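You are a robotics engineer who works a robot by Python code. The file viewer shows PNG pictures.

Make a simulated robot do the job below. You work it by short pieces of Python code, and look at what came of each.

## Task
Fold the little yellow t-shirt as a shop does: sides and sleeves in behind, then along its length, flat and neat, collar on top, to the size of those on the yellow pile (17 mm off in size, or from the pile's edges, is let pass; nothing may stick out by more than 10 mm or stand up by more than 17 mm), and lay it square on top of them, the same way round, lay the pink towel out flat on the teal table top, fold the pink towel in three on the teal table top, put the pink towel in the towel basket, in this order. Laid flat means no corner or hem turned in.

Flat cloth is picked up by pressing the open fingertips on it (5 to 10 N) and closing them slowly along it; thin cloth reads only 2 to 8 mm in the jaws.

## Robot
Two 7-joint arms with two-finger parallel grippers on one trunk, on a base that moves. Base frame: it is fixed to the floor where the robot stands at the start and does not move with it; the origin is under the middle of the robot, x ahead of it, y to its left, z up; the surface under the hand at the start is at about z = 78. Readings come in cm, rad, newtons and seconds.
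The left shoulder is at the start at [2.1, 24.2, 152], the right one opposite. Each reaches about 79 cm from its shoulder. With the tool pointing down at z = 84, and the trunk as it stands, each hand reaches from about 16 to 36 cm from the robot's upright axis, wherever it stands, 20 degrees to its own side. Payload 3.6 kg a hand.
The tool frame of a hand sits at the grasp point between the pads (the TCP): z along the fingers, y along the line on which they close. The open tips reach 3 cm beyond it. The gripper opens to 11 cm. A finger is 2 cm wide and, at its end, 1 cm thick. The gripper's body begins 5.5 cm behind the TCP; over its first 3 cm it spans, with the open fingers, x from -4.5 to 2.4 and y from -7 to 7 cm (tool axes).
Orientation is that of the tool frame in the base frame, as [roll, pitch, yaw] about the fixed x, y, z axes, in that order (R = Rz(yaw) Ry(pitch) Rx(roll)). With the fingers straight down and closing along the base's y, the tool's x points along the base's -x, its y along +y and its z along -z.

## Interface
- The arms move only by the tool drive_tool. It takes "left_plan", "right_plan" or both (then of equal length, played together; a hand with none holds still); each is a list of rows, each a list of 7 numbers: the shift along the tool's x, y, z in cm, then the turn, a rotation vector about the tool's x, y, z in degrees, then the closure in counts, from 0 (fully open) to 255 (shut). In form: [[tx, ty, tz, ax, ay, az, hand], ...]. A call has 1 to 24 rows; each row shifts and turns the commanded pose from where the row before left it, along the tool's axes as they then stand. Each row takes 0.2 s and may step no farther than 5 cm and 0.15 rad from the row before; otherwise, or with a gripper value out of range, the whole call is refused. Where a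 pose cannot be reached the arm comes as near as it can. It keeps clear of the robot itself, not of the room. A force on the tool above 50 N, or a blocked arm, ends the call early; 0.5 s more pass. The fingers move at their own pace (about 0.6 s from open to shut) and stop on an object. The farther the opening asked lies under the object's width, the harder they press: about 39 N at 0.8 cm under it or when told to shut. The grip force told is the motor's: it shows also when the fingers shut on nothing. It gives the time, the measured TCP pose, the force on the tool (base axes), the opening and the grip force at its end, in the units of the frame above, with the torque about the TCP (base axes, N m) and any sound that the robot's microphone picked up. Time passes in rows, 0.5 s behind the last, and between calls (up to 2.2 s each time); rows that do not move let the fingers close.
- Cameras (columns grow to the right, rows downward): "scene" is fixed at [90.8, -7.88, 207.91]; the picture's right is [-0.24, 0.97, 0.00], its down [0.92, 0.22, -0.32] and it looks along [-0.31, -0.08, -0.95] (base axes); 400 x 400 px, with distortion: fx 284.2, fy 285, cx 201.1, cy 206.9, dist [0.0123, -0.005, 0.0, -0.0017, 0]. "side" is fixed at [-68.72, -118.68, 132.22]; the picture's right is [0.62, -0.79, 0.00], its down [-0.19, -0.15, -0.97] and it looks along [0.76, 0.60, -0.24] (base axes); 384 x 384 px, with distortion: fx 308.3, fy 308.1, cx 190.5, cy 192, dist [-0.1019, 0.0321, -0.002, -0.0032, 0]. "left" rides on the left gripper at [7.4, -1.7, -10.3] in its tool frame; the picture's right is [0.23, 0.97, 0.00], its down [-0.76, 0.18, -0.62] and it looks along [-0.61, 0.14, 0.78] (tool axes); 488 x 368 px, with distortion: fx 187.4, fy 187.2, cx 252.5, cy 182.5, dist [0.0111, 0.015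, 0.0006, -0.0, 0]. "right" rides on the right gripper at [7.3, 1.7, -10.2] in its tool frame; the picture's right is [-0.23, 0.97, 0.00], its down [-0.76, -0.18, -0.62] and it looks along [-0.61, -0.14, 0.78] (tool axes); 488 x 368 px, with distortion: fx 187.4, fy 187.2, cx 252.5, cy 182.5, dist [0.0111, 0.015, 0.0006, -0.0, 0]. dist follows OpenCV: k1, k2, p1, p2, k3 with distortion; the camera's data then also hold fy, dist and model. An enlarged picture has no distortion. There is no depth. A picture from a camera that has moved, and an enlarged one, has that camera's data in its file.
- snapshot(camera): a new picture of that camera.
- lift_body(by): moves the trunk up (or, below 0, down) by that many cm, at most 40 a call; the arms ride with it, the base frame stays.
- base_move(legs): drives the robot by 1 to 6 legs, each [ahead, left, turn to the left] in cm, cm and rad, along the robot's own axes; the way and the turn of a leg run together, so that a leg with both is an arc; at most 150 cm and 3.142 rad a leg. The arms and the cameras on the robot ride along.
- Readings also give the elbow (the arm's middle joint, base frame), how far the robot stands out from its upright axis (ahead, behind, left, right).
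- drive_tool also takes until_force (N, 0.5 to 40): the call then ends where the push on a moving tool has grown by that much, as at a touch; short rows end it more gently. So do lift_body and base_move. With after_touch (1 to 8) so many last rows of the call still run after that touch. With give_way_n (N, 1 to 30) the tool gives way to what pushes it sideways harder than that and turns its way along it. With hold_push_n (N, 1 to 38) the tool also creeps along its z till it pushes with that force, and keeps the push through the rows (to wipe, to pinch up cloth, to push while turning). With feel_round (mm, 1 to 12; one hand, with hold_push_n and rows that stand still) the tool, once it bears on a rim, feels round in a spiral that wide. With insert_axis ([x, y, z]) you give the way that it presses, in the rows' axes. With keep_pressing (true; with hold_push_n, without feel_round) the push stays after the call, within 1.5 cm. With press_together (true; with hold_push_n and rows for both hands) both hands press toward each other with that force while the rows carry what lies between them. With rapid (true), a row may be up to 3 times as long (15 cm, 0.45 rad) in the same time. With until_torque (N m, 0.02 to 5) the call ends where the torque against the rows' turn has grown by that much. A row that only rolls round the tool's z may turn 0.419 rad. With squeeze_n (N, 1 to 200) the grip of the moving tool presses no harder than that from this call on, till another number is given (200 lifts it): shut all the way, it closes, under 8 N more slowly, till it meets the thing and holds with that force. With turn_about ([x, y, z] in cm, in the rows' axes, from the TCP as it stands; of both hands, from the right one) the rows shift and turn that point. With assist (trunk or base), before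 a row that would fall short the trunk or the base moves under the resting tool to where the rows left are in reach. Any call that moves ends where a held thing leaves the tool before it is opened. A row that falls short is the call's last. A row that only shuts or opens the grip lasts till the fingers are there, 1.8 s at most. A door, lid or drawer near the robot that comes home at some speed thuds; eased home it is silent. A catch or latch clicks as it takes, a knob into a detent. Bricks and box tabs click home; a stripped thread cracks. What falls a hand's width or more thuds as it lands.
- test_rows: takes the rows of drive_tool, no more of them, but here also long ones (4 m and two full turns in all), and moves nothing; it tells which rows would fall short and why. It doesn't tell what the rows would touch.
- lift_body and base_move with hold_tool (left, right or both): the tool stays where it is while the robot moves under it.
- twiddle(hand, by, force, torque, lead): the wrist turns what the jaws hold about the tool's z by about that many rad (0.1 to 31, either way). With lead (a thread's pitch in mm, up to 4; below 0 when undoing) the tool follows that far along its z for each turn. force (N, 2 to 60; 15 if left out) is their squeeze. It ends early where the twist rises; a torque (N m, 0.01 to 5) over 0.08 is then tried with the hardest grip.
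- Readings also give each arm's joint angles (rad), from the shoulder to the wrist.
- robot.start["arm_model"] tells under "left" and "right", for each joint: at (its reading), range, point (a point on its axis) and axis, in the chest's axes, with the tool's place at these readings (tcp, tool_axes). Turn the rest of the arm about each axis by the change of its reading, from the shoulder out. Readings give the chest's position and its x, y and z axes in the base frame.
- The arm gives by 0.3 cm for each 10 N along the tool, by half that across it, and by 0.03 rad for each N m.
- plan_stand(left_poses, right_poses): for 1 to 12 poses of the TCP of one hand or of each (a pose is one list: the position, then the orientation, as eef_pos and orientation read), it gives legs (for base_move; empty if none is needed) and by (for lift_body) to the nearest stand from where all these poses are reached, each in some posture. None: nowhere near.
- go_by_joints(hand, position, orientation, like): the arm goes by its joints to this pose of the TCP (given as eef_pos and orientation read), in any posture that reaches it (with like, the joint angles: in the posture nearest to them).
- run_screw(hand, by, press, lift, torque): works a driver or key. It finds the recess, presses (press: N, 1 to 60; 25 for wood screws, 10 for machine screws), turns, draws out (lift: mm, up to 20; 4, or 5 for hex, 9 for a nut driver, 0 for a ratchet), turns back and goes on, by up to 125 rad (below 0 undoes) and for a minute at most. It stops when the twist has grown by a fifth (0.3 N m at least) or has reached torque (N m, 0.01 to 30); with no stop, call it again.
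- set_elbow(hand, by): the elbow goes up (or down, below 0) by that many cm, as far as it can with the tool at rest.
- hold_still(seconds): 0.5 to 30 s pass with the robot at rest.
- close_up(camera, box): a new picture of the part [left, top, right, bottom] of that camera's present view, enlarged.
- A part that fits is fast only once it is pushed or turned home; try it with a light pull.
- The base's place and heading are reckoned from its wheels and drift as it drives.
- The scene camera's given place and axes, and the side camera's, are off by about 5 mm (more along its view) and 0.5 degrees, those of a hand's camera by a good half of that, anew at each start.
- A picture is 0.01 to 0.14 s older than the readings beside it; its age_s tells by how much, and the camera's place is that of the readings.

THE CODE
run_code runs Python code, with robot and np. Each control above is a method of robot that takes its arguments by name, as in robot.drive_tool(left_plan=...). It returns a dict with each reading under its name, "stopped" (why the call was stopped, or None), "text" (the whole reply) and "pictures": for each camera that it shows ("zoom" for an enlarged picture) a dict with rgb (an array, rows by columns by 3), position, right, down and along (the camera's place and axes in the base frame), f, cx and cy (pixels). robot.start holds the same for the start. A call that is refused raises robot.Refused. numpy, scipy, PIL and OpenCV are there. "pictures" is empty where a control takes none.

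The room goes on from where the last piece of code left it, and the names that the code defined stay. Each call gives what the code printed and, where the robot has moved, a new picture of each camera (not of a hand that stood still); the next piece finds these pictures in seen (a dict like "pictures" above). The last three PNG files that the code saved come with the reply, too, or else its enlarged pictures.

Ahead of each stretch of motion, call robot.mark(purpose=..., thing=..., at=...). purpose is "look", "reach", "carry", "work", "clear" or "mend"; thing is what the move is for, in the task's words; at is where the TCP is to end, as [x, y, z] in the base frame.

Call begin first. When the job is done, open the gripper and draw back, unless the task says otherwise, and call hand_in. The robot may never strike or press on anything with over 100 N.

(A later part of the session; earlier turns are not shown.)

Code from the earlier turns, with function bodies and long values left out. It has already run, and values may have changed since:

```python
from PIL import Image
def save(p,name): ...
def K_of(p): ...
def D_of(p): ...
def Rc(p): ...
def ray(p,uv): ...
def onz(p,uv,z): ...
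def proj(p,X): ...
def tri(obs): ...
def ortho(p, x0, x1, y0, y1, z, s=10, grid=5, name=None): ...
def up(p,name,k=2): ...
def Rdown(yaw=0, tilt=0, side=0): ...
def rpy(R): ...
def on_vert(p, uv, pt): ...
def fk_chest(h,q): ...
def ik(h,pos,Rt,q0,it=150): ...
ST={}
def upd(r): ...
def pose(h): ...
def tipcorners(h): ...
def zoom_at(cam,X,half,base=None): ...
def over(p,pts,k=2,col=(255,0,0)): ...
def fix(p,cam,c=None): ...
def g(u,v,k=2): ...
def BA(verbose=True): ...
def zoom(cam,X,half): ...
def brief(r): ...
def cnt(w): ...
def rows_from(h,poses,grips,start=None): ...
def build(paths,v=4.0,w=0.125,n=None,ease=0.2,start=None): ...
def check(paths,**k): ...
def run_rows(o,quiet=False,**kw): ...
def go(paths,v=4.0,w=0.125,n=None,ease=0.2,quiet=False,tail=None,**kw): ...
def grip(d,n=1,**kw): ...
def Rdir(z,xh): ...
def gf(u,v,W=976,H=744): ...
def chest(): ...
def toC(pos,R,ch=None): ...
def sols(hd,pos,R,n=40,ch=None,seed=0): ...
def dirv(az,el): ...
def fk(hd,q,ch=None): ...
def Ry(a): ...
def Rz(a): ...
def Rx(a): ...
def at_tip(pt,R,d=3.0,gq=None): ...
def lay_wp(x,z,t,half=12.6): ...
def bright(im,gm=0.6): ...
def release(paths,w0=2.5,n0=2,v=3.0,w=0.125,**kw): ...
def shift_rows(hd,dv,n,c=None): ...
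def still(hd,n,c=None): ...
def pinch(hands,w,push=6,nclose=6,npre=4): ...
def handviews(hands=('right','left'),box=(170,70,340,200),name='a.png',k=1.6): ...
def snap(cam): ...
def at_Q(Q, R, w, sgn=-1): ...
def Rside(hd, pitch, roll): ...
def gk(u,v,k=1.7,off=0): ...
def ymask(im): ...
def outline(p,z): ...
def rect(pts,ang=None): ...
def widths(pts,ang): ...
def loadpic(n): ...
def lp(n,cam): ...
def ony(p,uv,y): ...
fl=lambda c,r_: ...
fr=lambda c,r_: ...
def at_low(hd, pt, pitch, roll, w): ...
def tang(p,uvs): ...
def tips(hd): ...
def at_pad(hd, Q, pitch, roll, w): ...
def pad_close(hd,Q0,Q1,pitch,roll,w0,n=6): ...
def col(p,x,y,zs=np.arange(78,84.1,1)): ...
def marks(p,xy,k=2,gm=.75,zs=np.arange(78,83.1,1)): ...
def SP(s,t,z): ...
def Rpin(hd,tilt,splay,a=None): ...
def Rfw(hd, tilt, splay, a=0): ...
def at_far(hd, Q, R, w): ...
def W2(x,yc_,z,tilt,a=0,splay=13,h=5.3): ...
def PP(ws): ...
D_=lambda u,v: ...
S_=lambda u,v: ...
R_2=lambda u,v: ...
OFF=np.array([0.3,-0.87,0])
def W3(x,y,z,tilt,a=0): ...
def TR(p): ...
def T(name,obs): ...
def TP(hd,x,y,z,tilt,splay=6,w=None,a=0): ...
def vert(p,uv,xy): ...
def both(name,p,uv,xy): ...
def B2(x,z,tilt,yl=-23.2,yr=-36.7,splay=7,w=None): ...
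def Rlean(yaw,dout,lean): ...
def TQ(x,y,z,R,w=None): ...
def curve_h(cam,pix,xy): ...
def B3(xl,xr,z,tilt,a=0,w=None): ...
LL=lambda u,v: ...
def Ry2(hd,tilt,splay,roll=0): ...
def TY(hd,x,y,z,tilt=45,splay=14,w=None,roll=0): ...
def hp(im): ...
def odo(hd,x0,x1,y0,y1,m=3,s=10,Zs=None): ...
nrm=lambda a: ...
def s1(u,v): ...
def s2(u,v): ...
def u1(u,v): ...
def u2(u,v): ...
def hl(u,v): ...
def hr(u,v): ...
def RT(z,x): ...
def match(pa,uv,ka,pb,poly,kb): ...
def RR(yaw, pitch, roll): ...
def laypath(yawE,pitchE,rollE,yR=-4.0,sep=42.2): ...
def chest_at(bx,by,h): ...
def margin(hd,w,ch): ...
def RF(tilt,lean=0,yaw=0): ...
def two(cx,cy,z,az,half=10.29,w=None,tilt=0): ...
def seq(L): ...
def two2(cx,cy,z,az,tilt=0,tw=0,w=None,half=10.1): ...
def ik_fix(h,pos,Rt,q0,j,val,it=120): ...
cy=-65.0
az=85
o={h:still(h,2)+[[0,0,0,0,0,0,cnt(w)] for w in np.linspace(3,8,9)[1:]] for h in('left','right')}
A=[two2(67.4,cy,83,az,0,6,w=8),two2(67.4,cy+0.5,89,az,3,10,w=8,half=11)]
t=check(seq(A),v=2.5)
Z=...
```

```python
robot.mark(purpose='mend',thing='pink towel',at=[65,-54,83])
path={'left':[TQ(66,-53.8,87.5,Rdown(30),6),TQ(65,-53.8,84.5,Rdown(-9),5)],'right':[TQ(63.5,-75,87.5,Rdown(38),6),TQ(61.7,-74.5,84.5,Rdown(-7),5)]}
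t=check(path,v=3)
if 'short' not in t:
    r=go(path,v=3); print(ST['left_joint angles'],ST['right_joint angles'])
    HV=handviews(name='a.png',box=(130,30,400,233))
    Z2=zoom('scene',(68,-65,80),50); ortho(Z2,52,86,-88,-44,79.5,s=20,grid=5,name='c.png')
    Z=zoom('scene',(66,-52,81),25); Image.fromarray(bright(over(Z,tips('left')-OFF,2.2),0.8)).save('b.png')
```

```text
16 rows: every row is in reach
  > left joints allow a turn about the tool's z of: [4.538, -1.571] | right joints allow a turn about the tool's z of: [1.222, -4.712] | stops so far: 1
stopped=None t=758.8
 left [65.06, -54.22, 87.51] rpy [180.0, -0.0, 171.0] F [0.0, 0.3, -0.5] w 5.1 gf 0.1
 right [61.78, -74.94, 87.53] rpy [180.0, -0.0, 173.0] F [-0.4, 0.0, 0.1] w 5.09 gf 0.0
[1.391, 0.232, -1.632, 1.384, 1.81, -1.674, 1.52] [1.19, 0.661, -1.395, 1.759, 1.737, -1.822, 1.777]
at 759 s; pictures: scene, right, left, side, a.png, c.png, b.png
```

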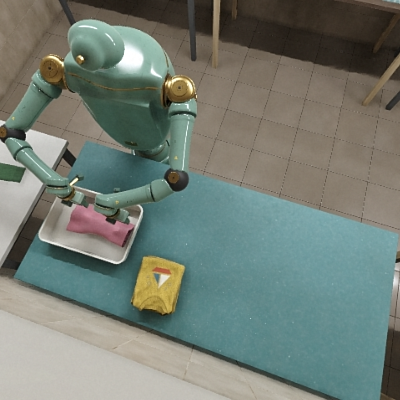

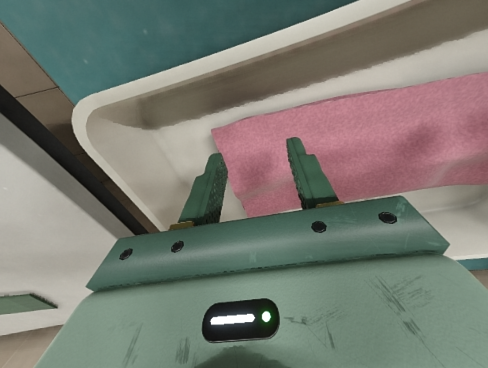

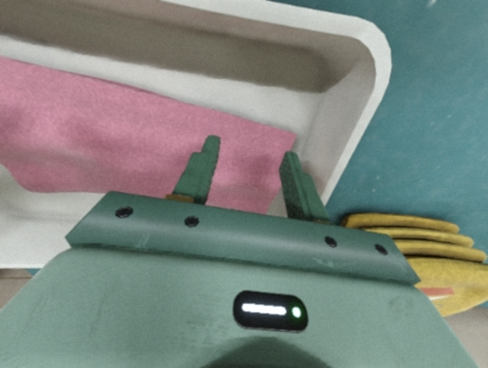

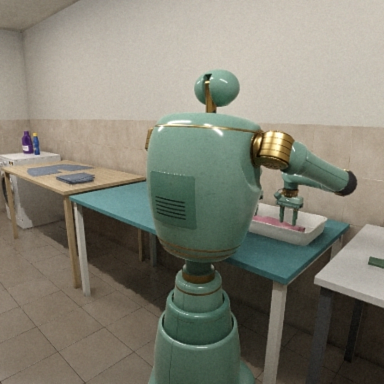

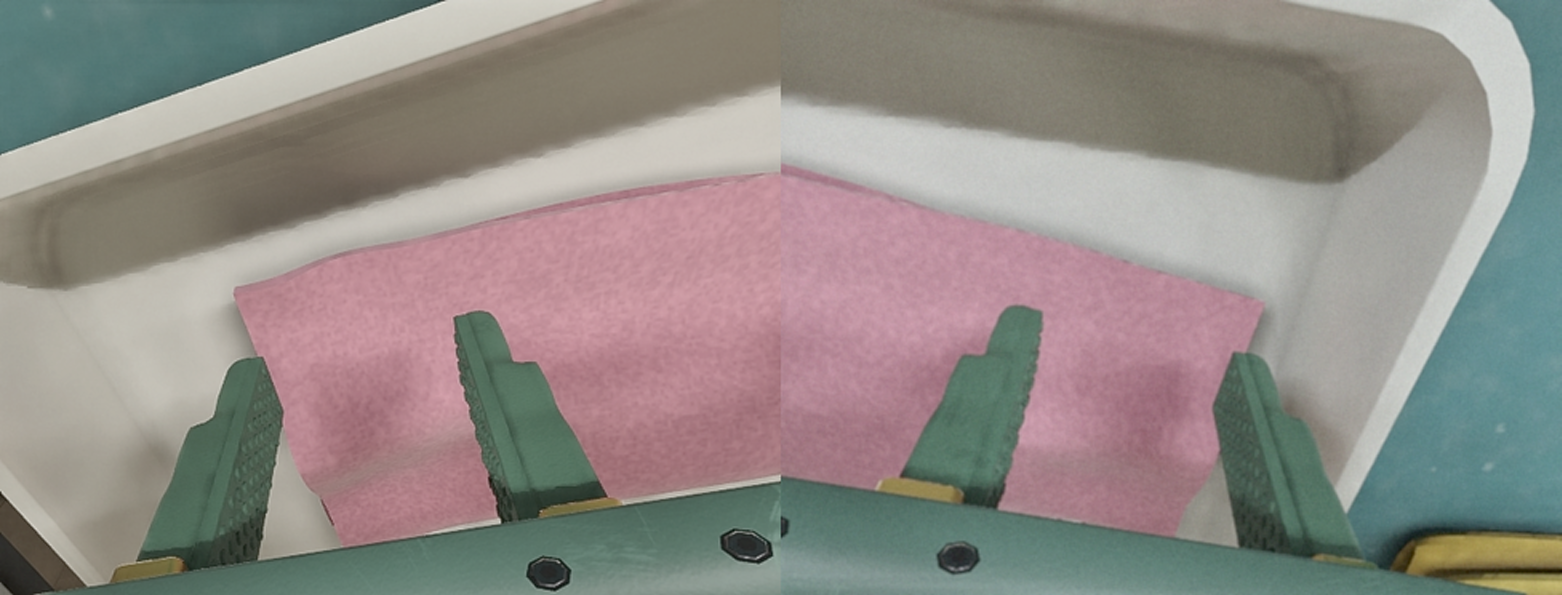

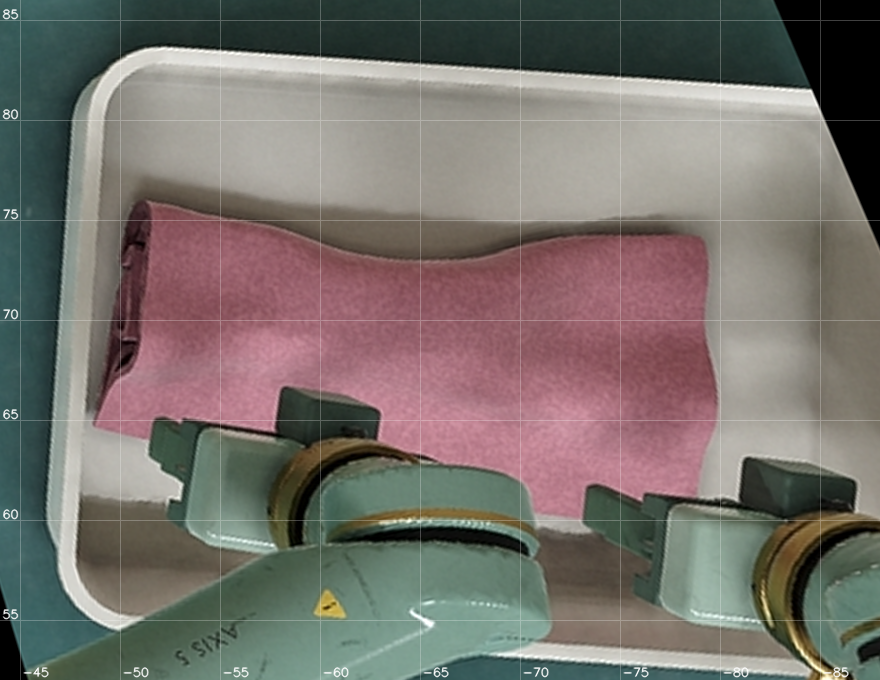

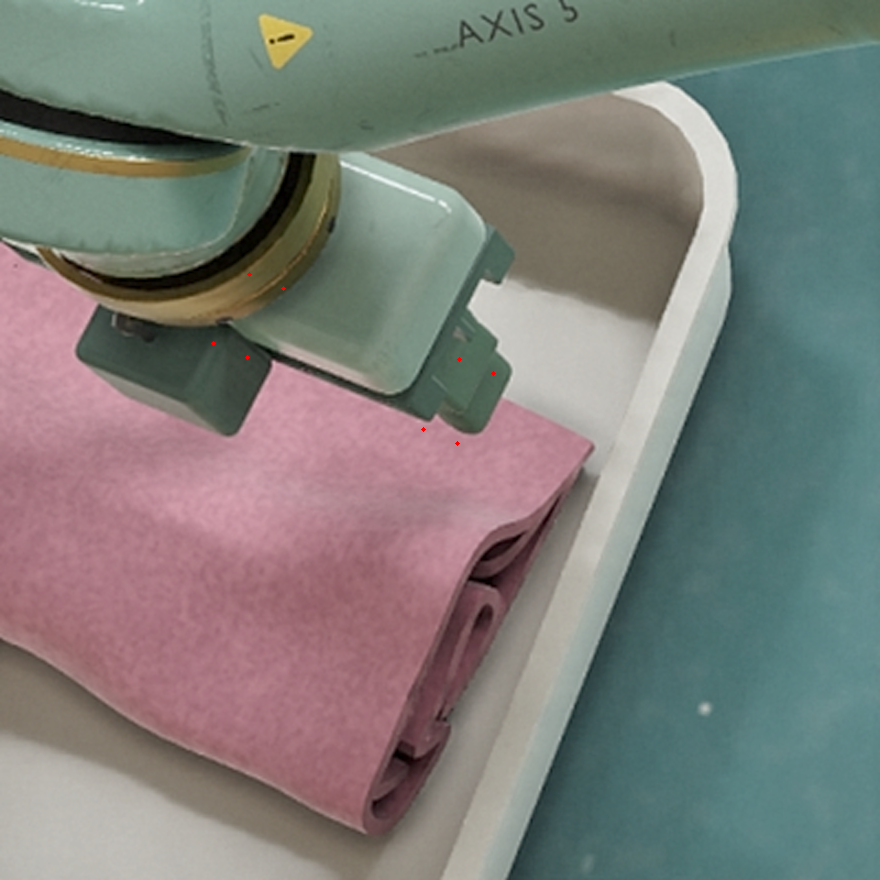

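```python
OFF[:]=[0.35,-0.85,0]
Hr=TR(HV['right']); Hl=TR(HV['left'])
for uv in [(235,290),(310,260),(450,232),(600,198),(770,175)]: print('R',onz(Hr,g(*uv,1.6),80.0).round(2))
for uv in [(1263,303),(1100,255),(920,205),(790,170)]: print('L',onz(Hl,g(uv[0]-780.8,uv[1],1.6),80.0).round(2))
print(onz(Z,g(592,445,2.2),80.0),onz(Z,g(572,490,2.2),79.0))
```

```text
R [ 59.36 -77.9   80.  ]
R [ 59.28 -75.16  80.  ]
R [ 59.94 -70.7   80.  ]
R [ 60.5  -66.21  80.  ]
R [ 61.54 -61.43  80.  ]
L [ 64.17 -48.93  80.  ]
L [ 62.9  -54.51  80.  ]
L [ 61.73 -59.99  80.  ]
L [ 61.  -63.6  80. ]
[ 64.84595946 -48.50756012  80.        ] [ 65.94426005 -48.96543973  79.        ]
at 759 s; pictures: none, as the robot has not moved
```

```python
path={'left':[TQ(65.2,-53.7,80.6,Rdown(-11),5)],'right':[TQ(61.3,-73.7,80.4,Rdown(-5),5)]}
t=check(path,n=4)
if 'short' not in t:
    r=go(path,n=4,quiet=True)
    cs=np.linspace(cnt(5),255,8)[1:]; sh=[0.36,0.36,0.36,0.36,0.36,0,0]
    o={h:still(h,3,cnt(5))+[[0,s*d,0,0,0,0,int(c)] for c,d in zip(cs,sh)] for h,s in(('left',-1),('right',1))}
    r=run_rows(o,hold_push_n=7)
    HV=handviews(name='a.png',box=(150,50,360,208))
    Z=zoom('scene',(67,-52,81),25); up(bright(Z['rgb'],0.8),'b.png',2.2)
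```

```text
4 rows: every row is in reach
  > left joints allow a turn about the tool's z of: [4.363, -1.571] | right joints allow a turn about the tool's z of: [1.222, -4.712] | stops so far: 1
  > left joints allow a turn about the tool's z of: [4.363, -1.571] | right joints allow a turn about the tool's z of: [1.222, -4.712] | stops so far: 1
stopped=None t=762.6
 left [65.2, -56.38, 82.75] rpy [180.0, 0.0, 169.0] F [0.7, 1.7, 7.1] w 0.99 gf 37.2
 right [61.84, -72.73, 82.35] rpy [-180.0, 0.0, 175.0] F [-1.1, -1.2, 6.2] w 0.85 gf 32.4
at 763 s; pictures: scene, right, left, side, a.png, b.png
```

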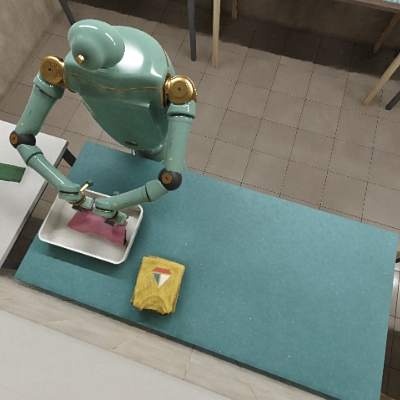

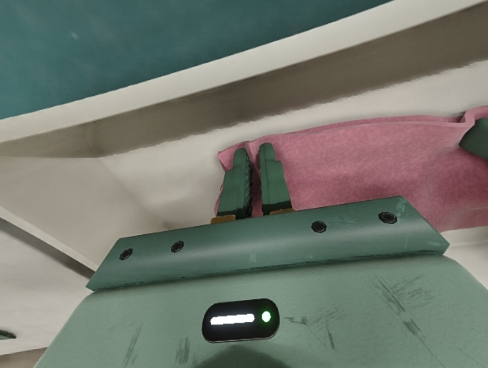

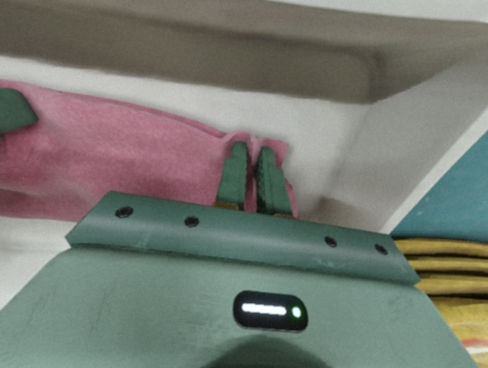

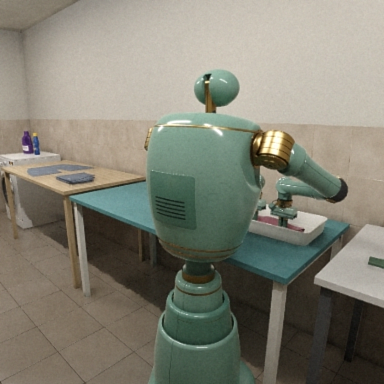

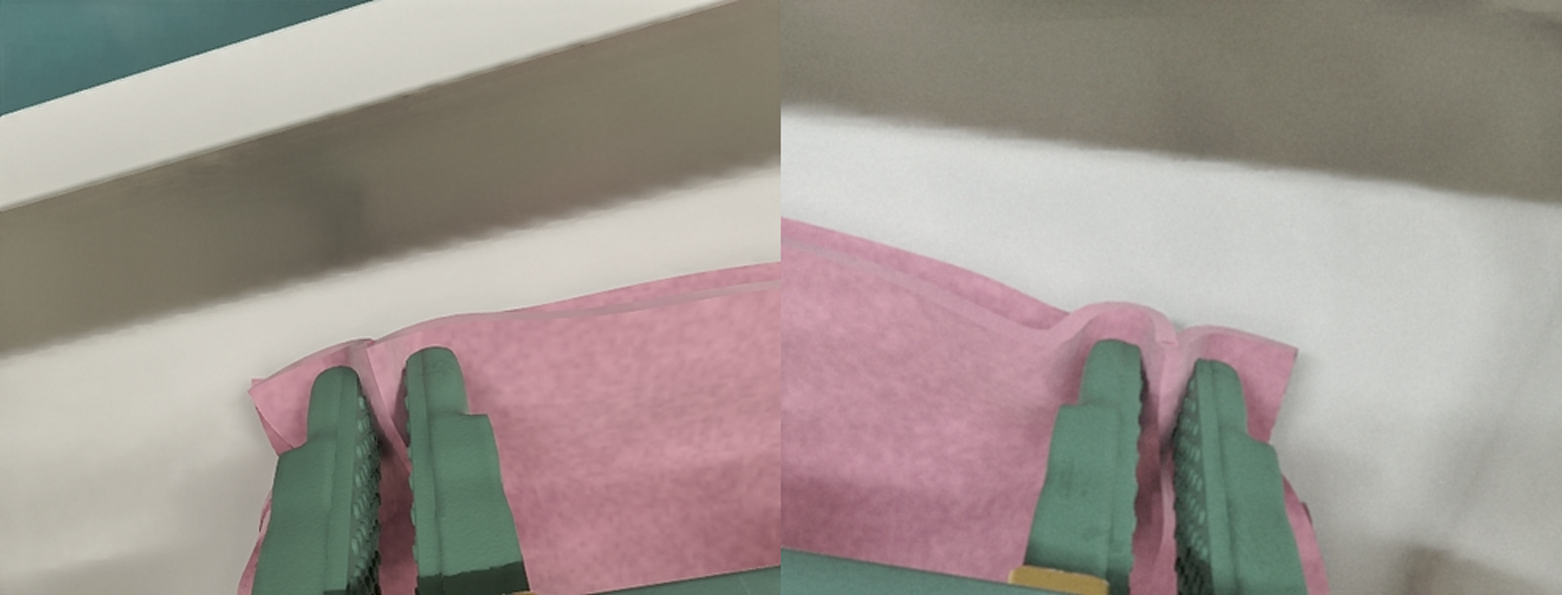

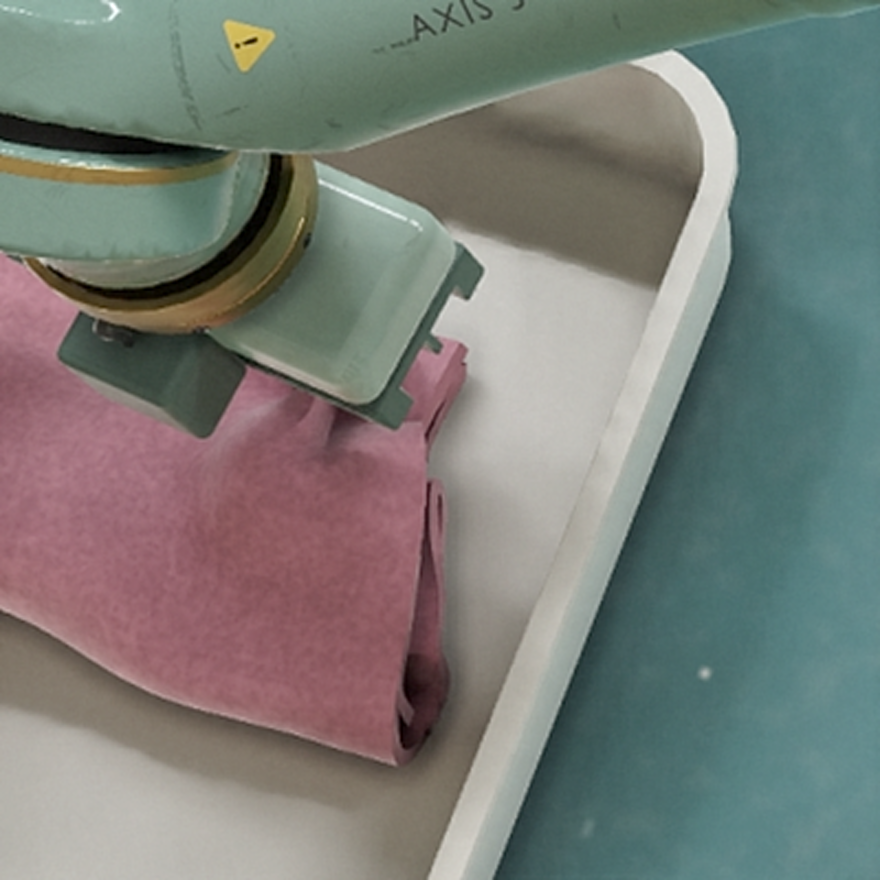

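```python
def cur(h):
    p,R=pose(h); return p+3*R[:,2]-OFF,R
tl,Rl=cur('left'); tr,Rr=cur('right'); print(tl,tr)
path={'left':[TQ(tl[0],tl[1]-0.1,82,Rl),TQ(tl[0]+0.6,tl[1]-0.4,86,Rdown(-9))],'right':[TQ(tr[0]+0.1,tr[1],81.8,Rr),TQ(tr[0]+1.6,tr[1]-0.5,86,Rdown(-6))]}
t=check(path,v=2)
if 'short' not in t:
    r=go(path,v=2)
    HV=handviews(name='a.png',box=(130,30,400,233))
    Z=zoom('scene',(68,-53,83),25); up(bright(Z['rgb'],0.8),'b.png',2.2)
    S=zoom('side',(65,-70,84),30); up(bright(S['rgb'],0.9),'c.png',2.2)
```

```text
[ 64.85917379 -55.52995003  79.75001403] [ 61.51045464 -71.88674006  79.3500773 ]
5 rows: every row is in reach
  > left joints allow a turn about the tool's z of: [4.538, -1.571] | right joints allow a turn about the tool's z of: [1.222, -4.887] | stops so far: 1
stopped=None t=764.0
 left [65.83, -56.79, 88.71] rpy [-180.0, -0.0, 171.0] F [0.2, 0.0, -1.2] w 0.98 gf 36.3
 right [63.5, -73.28, 88.78] rpy [180.0, -0.0, 174.0] F [-0.6, 0.1, -0.2] w 0.82 gf 32.1
at 765 s; pictures: scene, right, left, side, a.png, b.png, c.png
```

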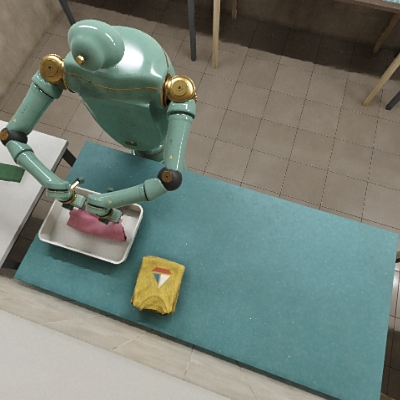

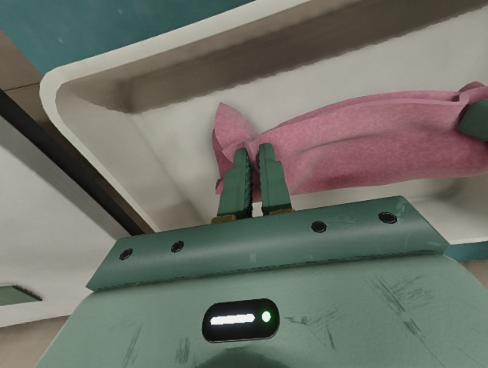

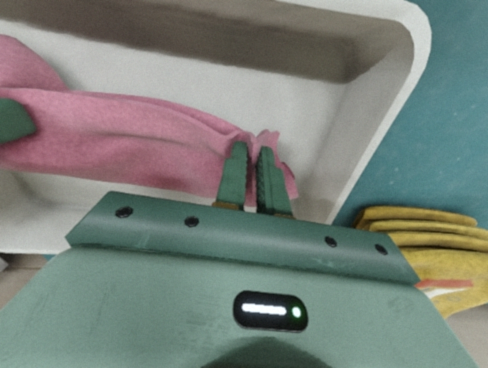

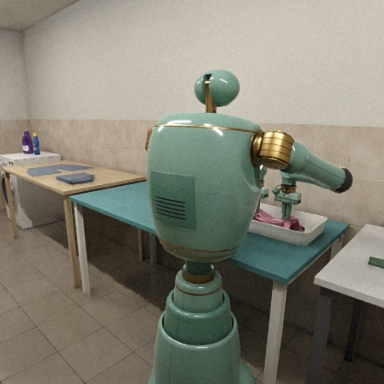

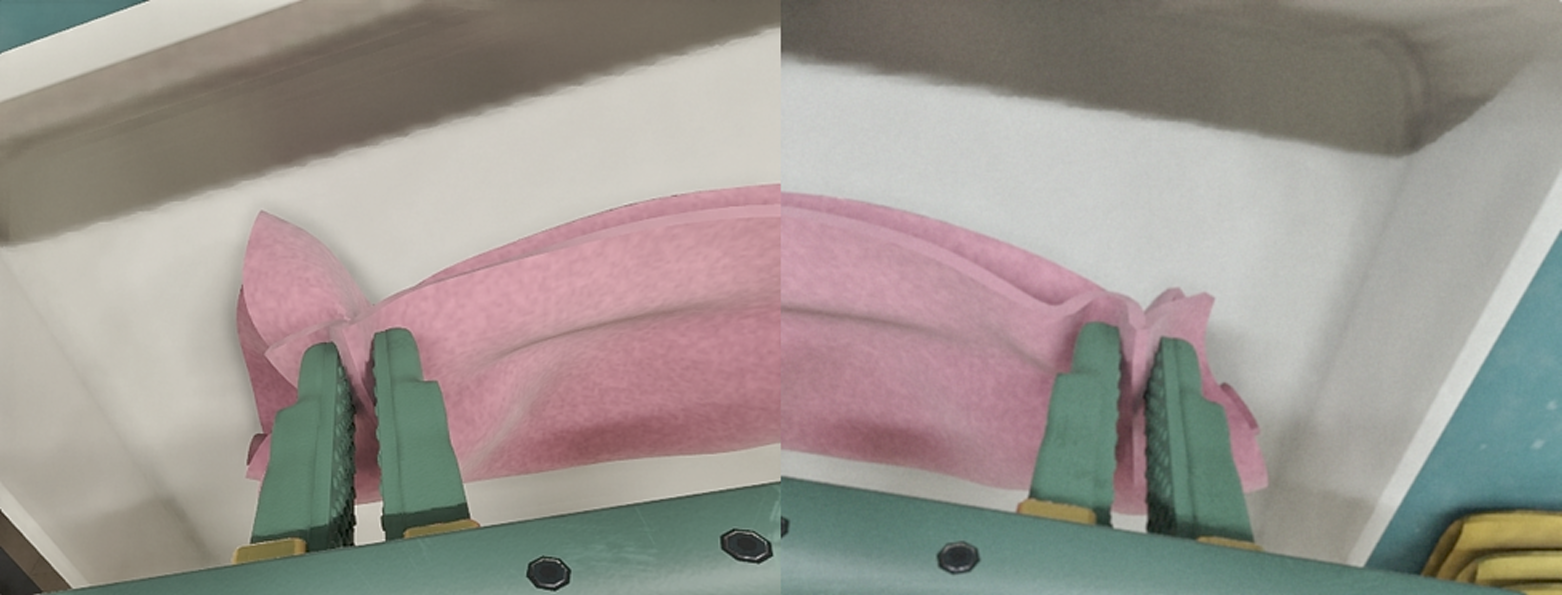

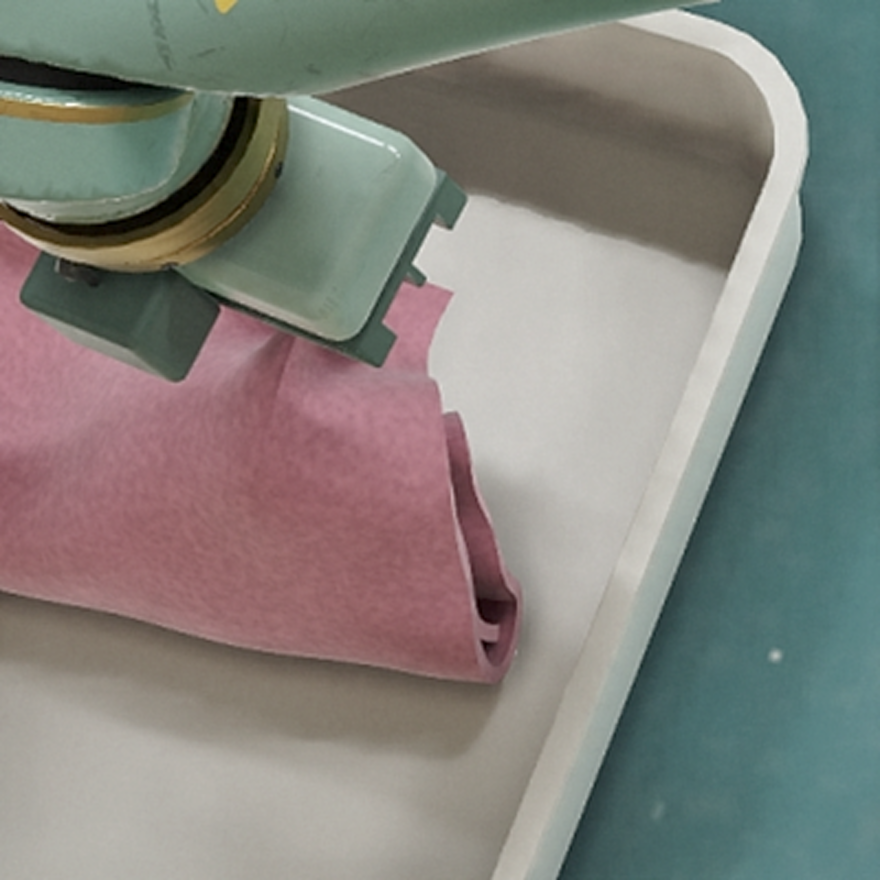

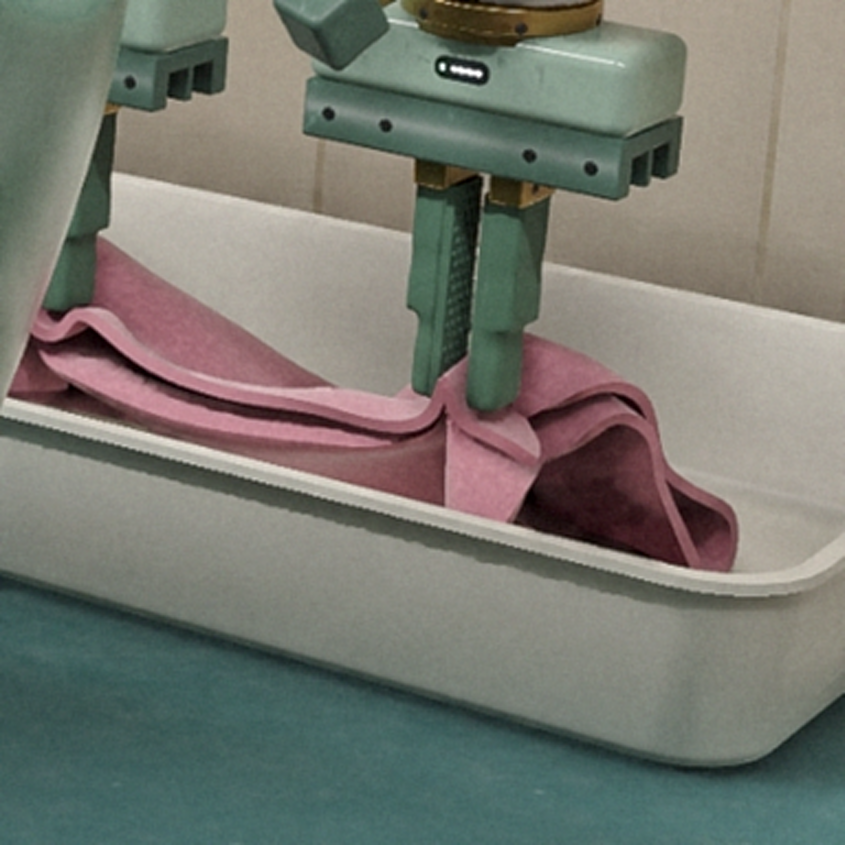

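```python
path={'left':[TQ(67.5,-56.8,91,Rdown(-6)),TQ(70.3,-57.2,95.5,Rdown(-4))],'right':[TQ(66,-73.3,91,Rdown(-4)),TQ(69.2,-73.9,95.5,Rdown(-4))]}
t=check(path,v=2)
if 'short' not in t:
    r=go(path,v=2)
    HV=handviews(name='a.png',box=(130,30,400,233))
    Z=zoom('scene',(72,-60,88),45); up(bright(Z['rgb'],0.8),'b.png',2.2)
    S=zoom('side',(70,-68,88),36); up(bright(S['rgb'],0.9),'c.png',2.2)
```

```text
8 rows: every row is in reach
  > left joints allow a turn about the tool's z of: [4.712, -1.92] | right joints allow a turn about the tool's z of: [1.396, -5.061] | stops so far: 1
stopped=None t=766.6
 left [70.6, -57.97, 98.45] rpy [180.0, 0.0, 176.0] F [0.0, -0.2, -0.8] w 0.96 gf 36.0
 right [69.59, -74.69, 98.47] rpy [-180.0, -0.0, 176.0] F [-0.6, -0.3, -0.2] w 0.82 gf 31.5
at 767 s; pictures: scene, right, left, side, a.png, b.png, c.png
```

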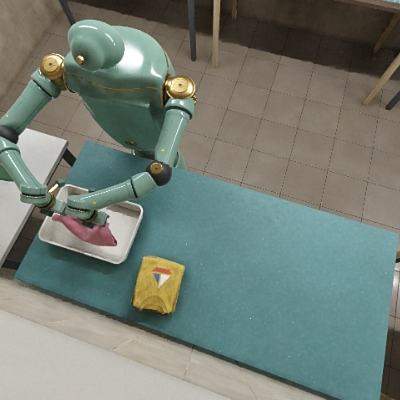

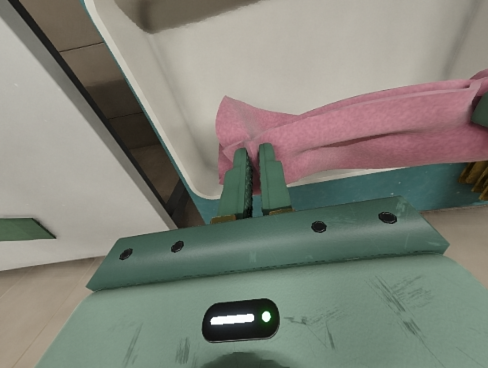

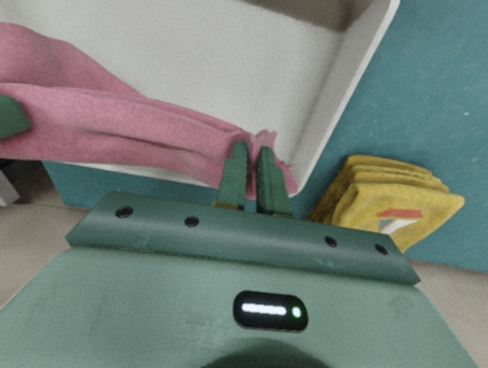

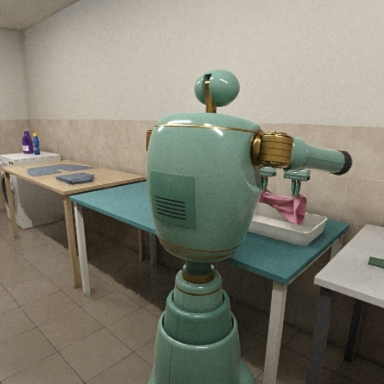

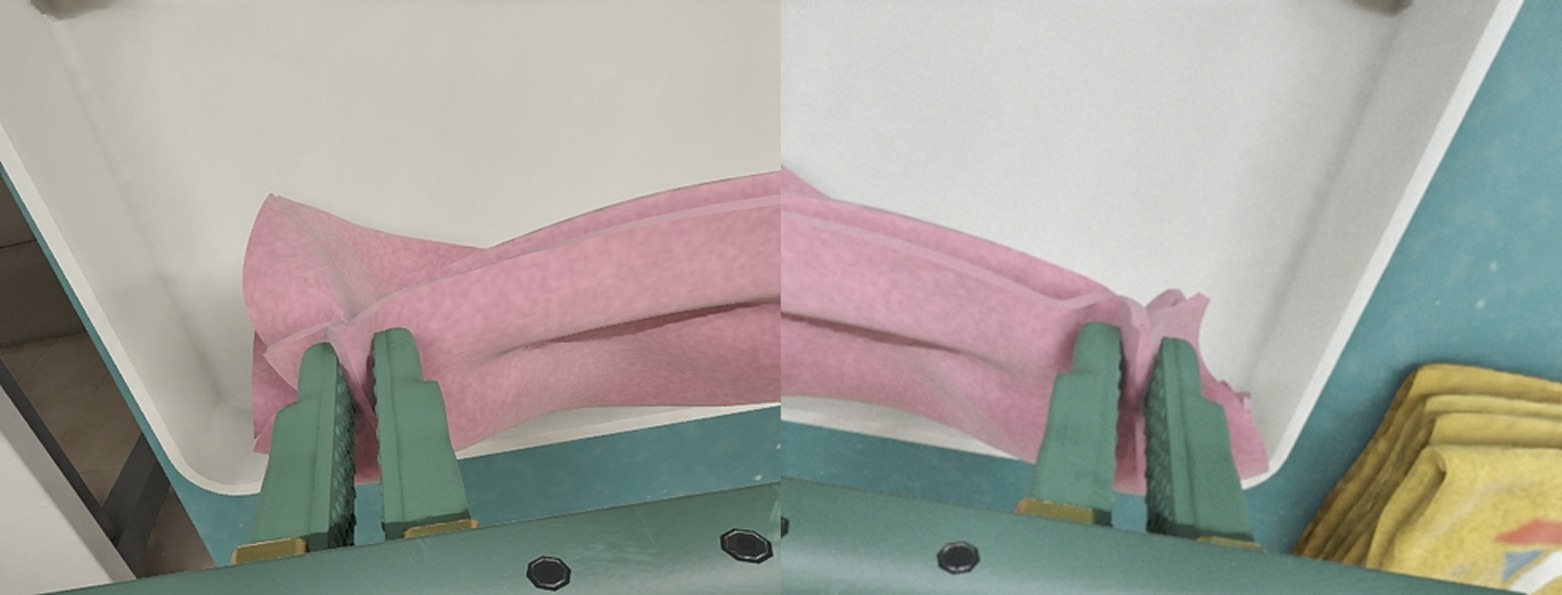

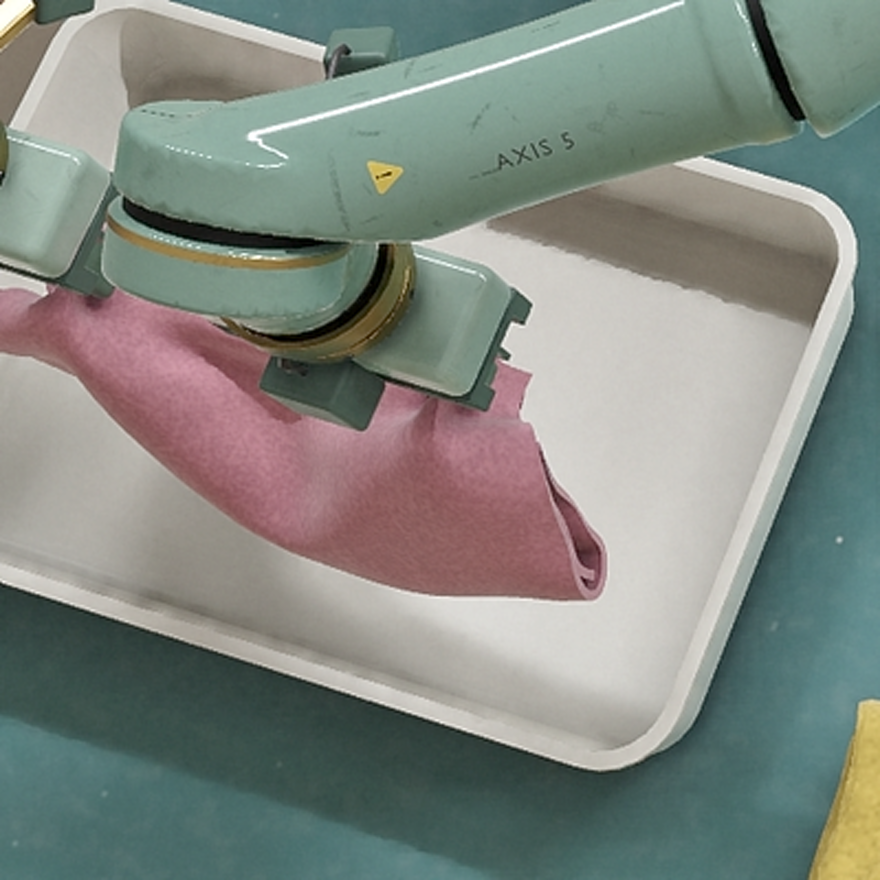

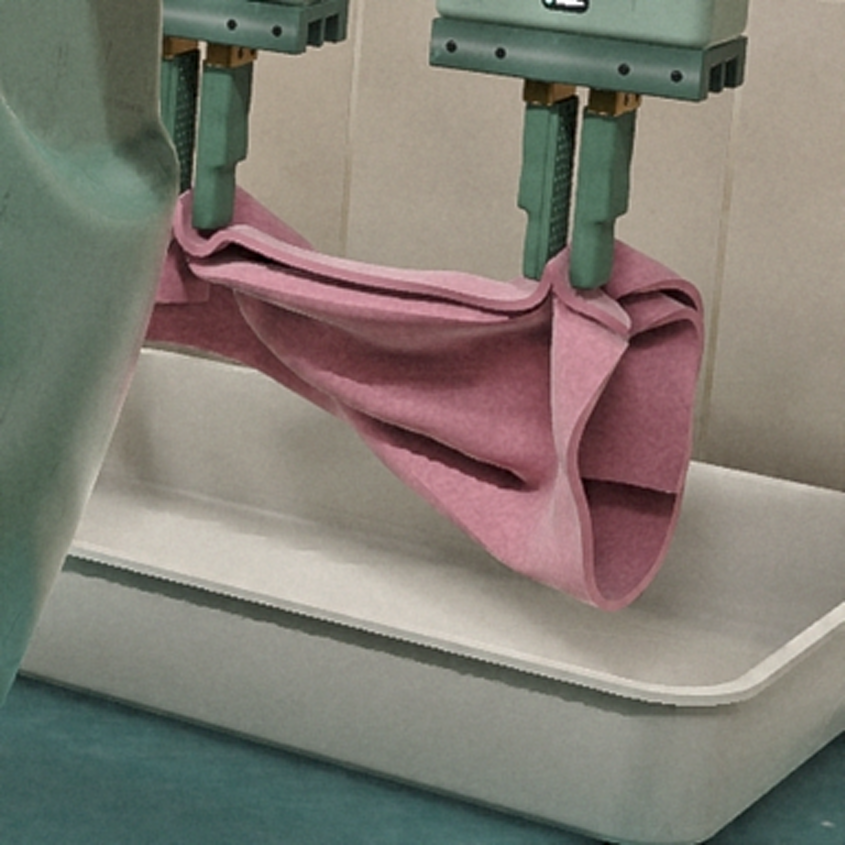

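```python
def hang(x,z,tilt,cy=-65.55,az=86,half=8.4,w=None,lean=0):
    u=np.array([np.cos(np.radians(az)),np.sin(np.radians(az))]); R=Rz(az-90)@RF(tilt)
    return {'left':TQ(x+half*u[0],cy+half*u[1],z,Rz(az-90)@RF(tilt,-lean),w),'right':TQ(x-half*u[0],cy-half*u[1],z,Rz(az-90)@RF(tilt,lean),w)}
for x,z,tl in [(62,98,-35),(60,99,-45),(58,101,-55),(56,103,-65)]:
    print(x,z,tl,end=' '); check(seq([hang((x+70)/2,(z+96)/2+1,tl*0.35),hang(x,z,tl)]))
```

```text
62 98 -35 7 rows: every row is in reach
60 99 -45 8 rows: left hand would fall short: row 6, 7 (row 6: joint 5 at its end (1 is at the shoulder); short by 0.5 cm and 0.07 rad; another posture of the arm reaches the last pose; with assist the robot looks for a place from which the rows are in reach)
right hand would fall short: row 6, 7 (row 6: joint 5 at its end (1 is at the shoulder); short by 0.4 cm and 0.07 rad; another posture of the arm reaches the last pose; with assist the robot looks for a place from which the rows are in reach)
58 101 -55 10 rows: left hand would fall short: row 6, 7, 8, 9 (row 6: joint 5 at its end (1 is at the shoulder); short by 0.5 cm and 0.052 rad; the last pose is in reach with the trunk moved by -10.0 cm; with assist the robot looks for a place from which the rows are in reach)
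right hand would fall short: row 6, 7, 8, 9 (row 6: joint 5 at its end (1 is at the shoulder); short by 0.4 cm and 0.052 rad; another posture of the arm reaches the last pose; with assist the robot looks for a place from which the rows are in reach)
56 103 -65 12 rows: left hand would fall short: row 6, 7, 8, 9, 10, 11 (row 6: joint 5 at its end (1 is at the shoulder); short by 0.4 cm and 0.052 rad; no clear posture reaches the last pose from here; it does with the base 10.0 cm ahead and 0.0 to the left; it does with the tool turned by [-0.035, -0.524, 0.0] rad about the base axes; with assist the robot looks for a place from which the rows are in reach)
right hand would fall short: row 6, 7, 8, 9, 10, 11 (row 6: joint 5 at its end (1 is at the shoulder); short by 0.4 cm and 0.035 rad; another posture of the arm reaches the last pose; with assist the robot looks for a place from which the rows are in reach)
at 767 s; pictures: scene, side
```

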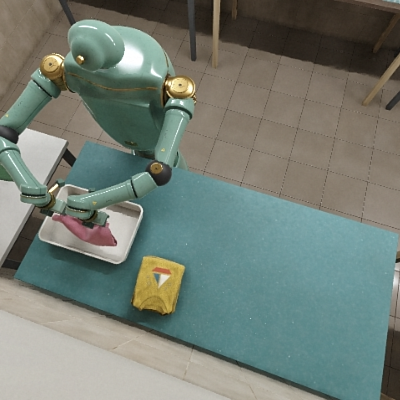

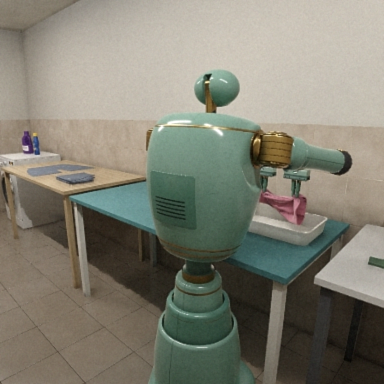

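```python
path=seq([hang(66.5,96.5,-14),hang(62.5,96.8,-37,half=8.5)])
t=check(path)
if 'short' not in t:
    r=go(path)
    HV=handviews(name='a.png',box=(100,20,430,268))
    Z=zoom('scene',(66,-58,88),40); up(bright(Z['rgb'],0.8),'b.png',2.2)
    S=zoom('side',(64,-68,88),36); up(bright(S['rgb'],0.9),'c.png',2.2)
```

```text
7 rows: every row is in reach
  > left joints allow a turn about the tool's z of: [0.0, 0.0] | right joints allow a turn about the tool's z of: [1.222, -4.887] | stops so far: 1
stopped=None t=769.0
 left [65.14, -57.89, 99.39] rpy [180.0, -37.0, 177.0] F [0.7, -0.1, -0.6] w 0.96 gf 35.5
 right [64.28, -75.06, 99.15] rpy [180.0, -35.0, 176.0] F [-0.2, 0.2, -0.2] w 0.8 gf 30.6
at 770 s; pictures: scene, right, left, side, a.png, b.png, c.png
```

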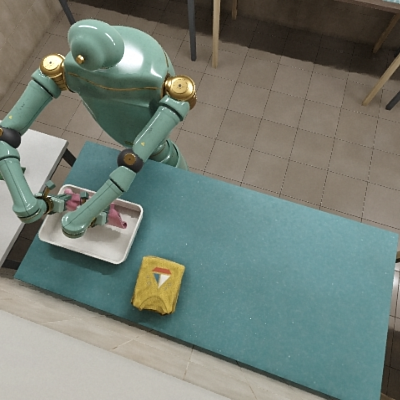

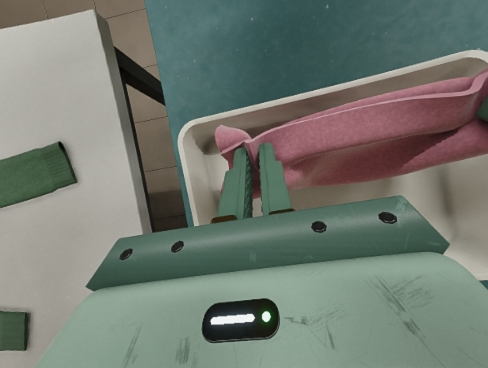

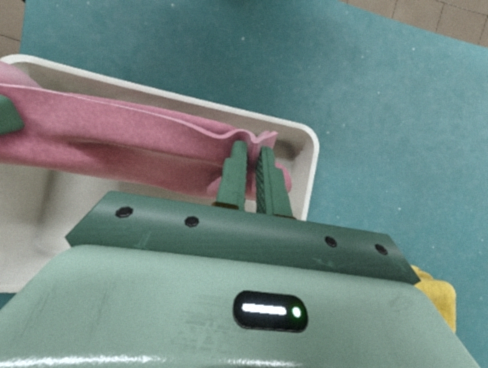

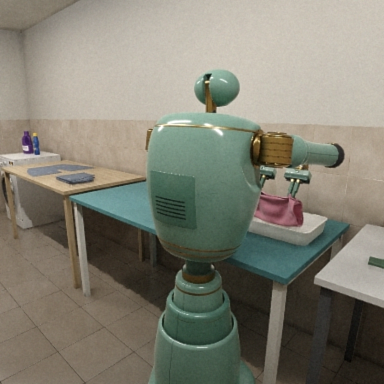

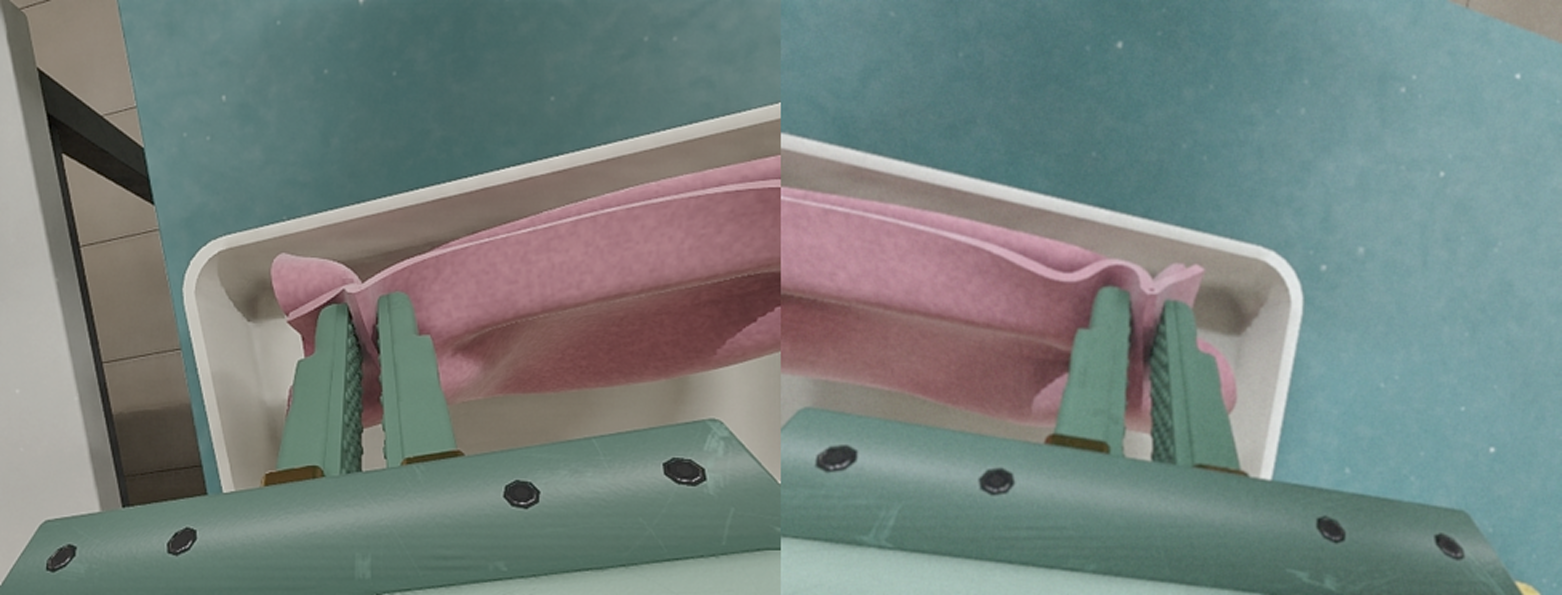

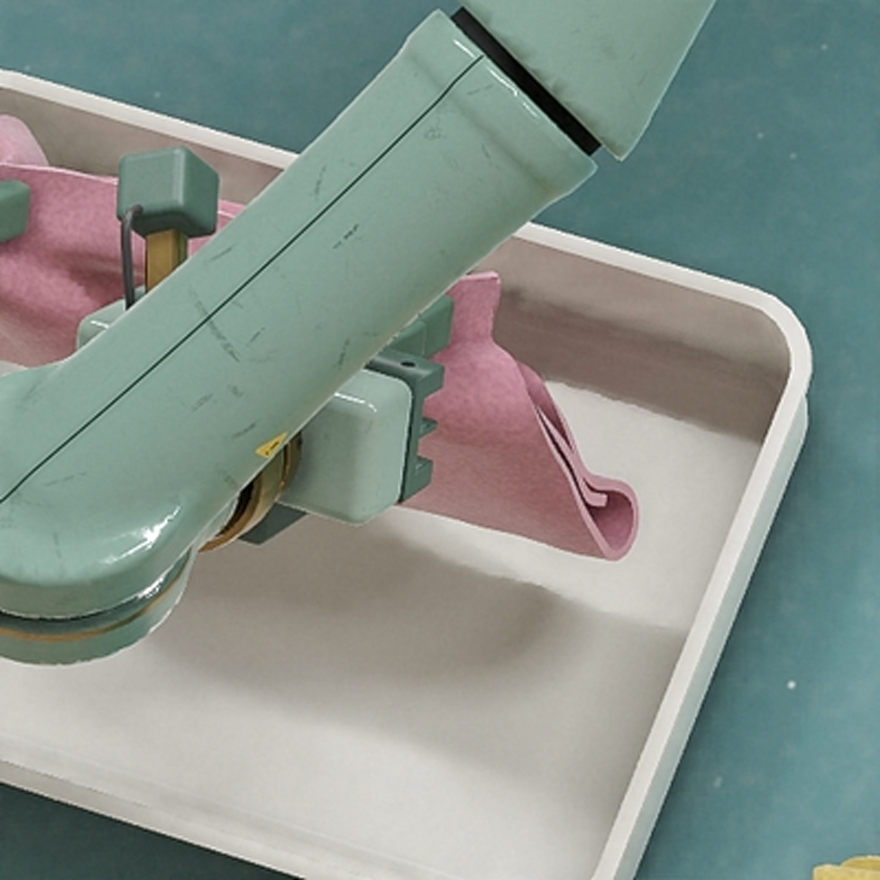

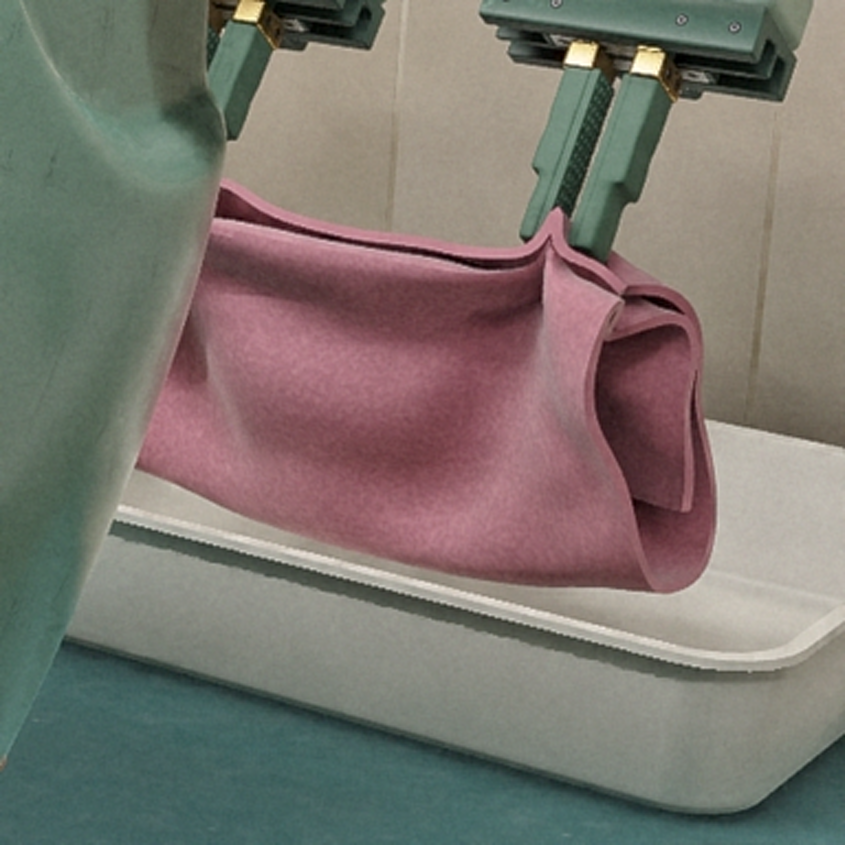

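```python
cyy=-65.7
A=[hang(68,96.5,-12,cyy,86.4,8.5),hang(72.5,95.5,4,cyy,86.4,8.5),hang(72.3,92.8,4,cyy,86.4,8.5),hang(69.3,90.2,2,cyy,86.4,8.5),hang(65,85.8,0,cyy,86.4,8.5)]
B=[hang(62.3,82.4,0,cyy,86.4,8.5),hang(61,80.1,0,cyy,86.4,8.5)]
t=check(seq(A+B),v=2.2)
if 'short' not in t:
    r=go(seq(A),v=2.2)
    HV=handviews(name='a.png',box=(100,20,430,268))
    Z=zoom('scene',(70,-64,82),50); up(bright(Z['rgb'],0.85),'b.png',2.4)
    S=zoom('side',(66,-70,84),32); up(bright(S['rgb'],0.9),'c.png',2.2)
```

```text
19 rows: every row is in reach
  > left joints allow a turn about the tool's z of: [4.538, -1.396] | right joints allow a turn about the tool's z of: [1.396, -4.712] | stops so far: 1
stopped=None t=773.9
 left [65.96, -58.22, 88.72] rpy [-180.0, -0.0, 176.0] F [0.4, 0.3, -0.8] w 0.96 gf 35.4
 right [64.86, -75.01, 88.78] rpy [180.0, -0.0, 177.0] F [-0.4, 0.1, 0.0] w 0.8 gf 31.0
at 774 s; pictures: scene, right, left, side, a.png, b.png, c.png
```

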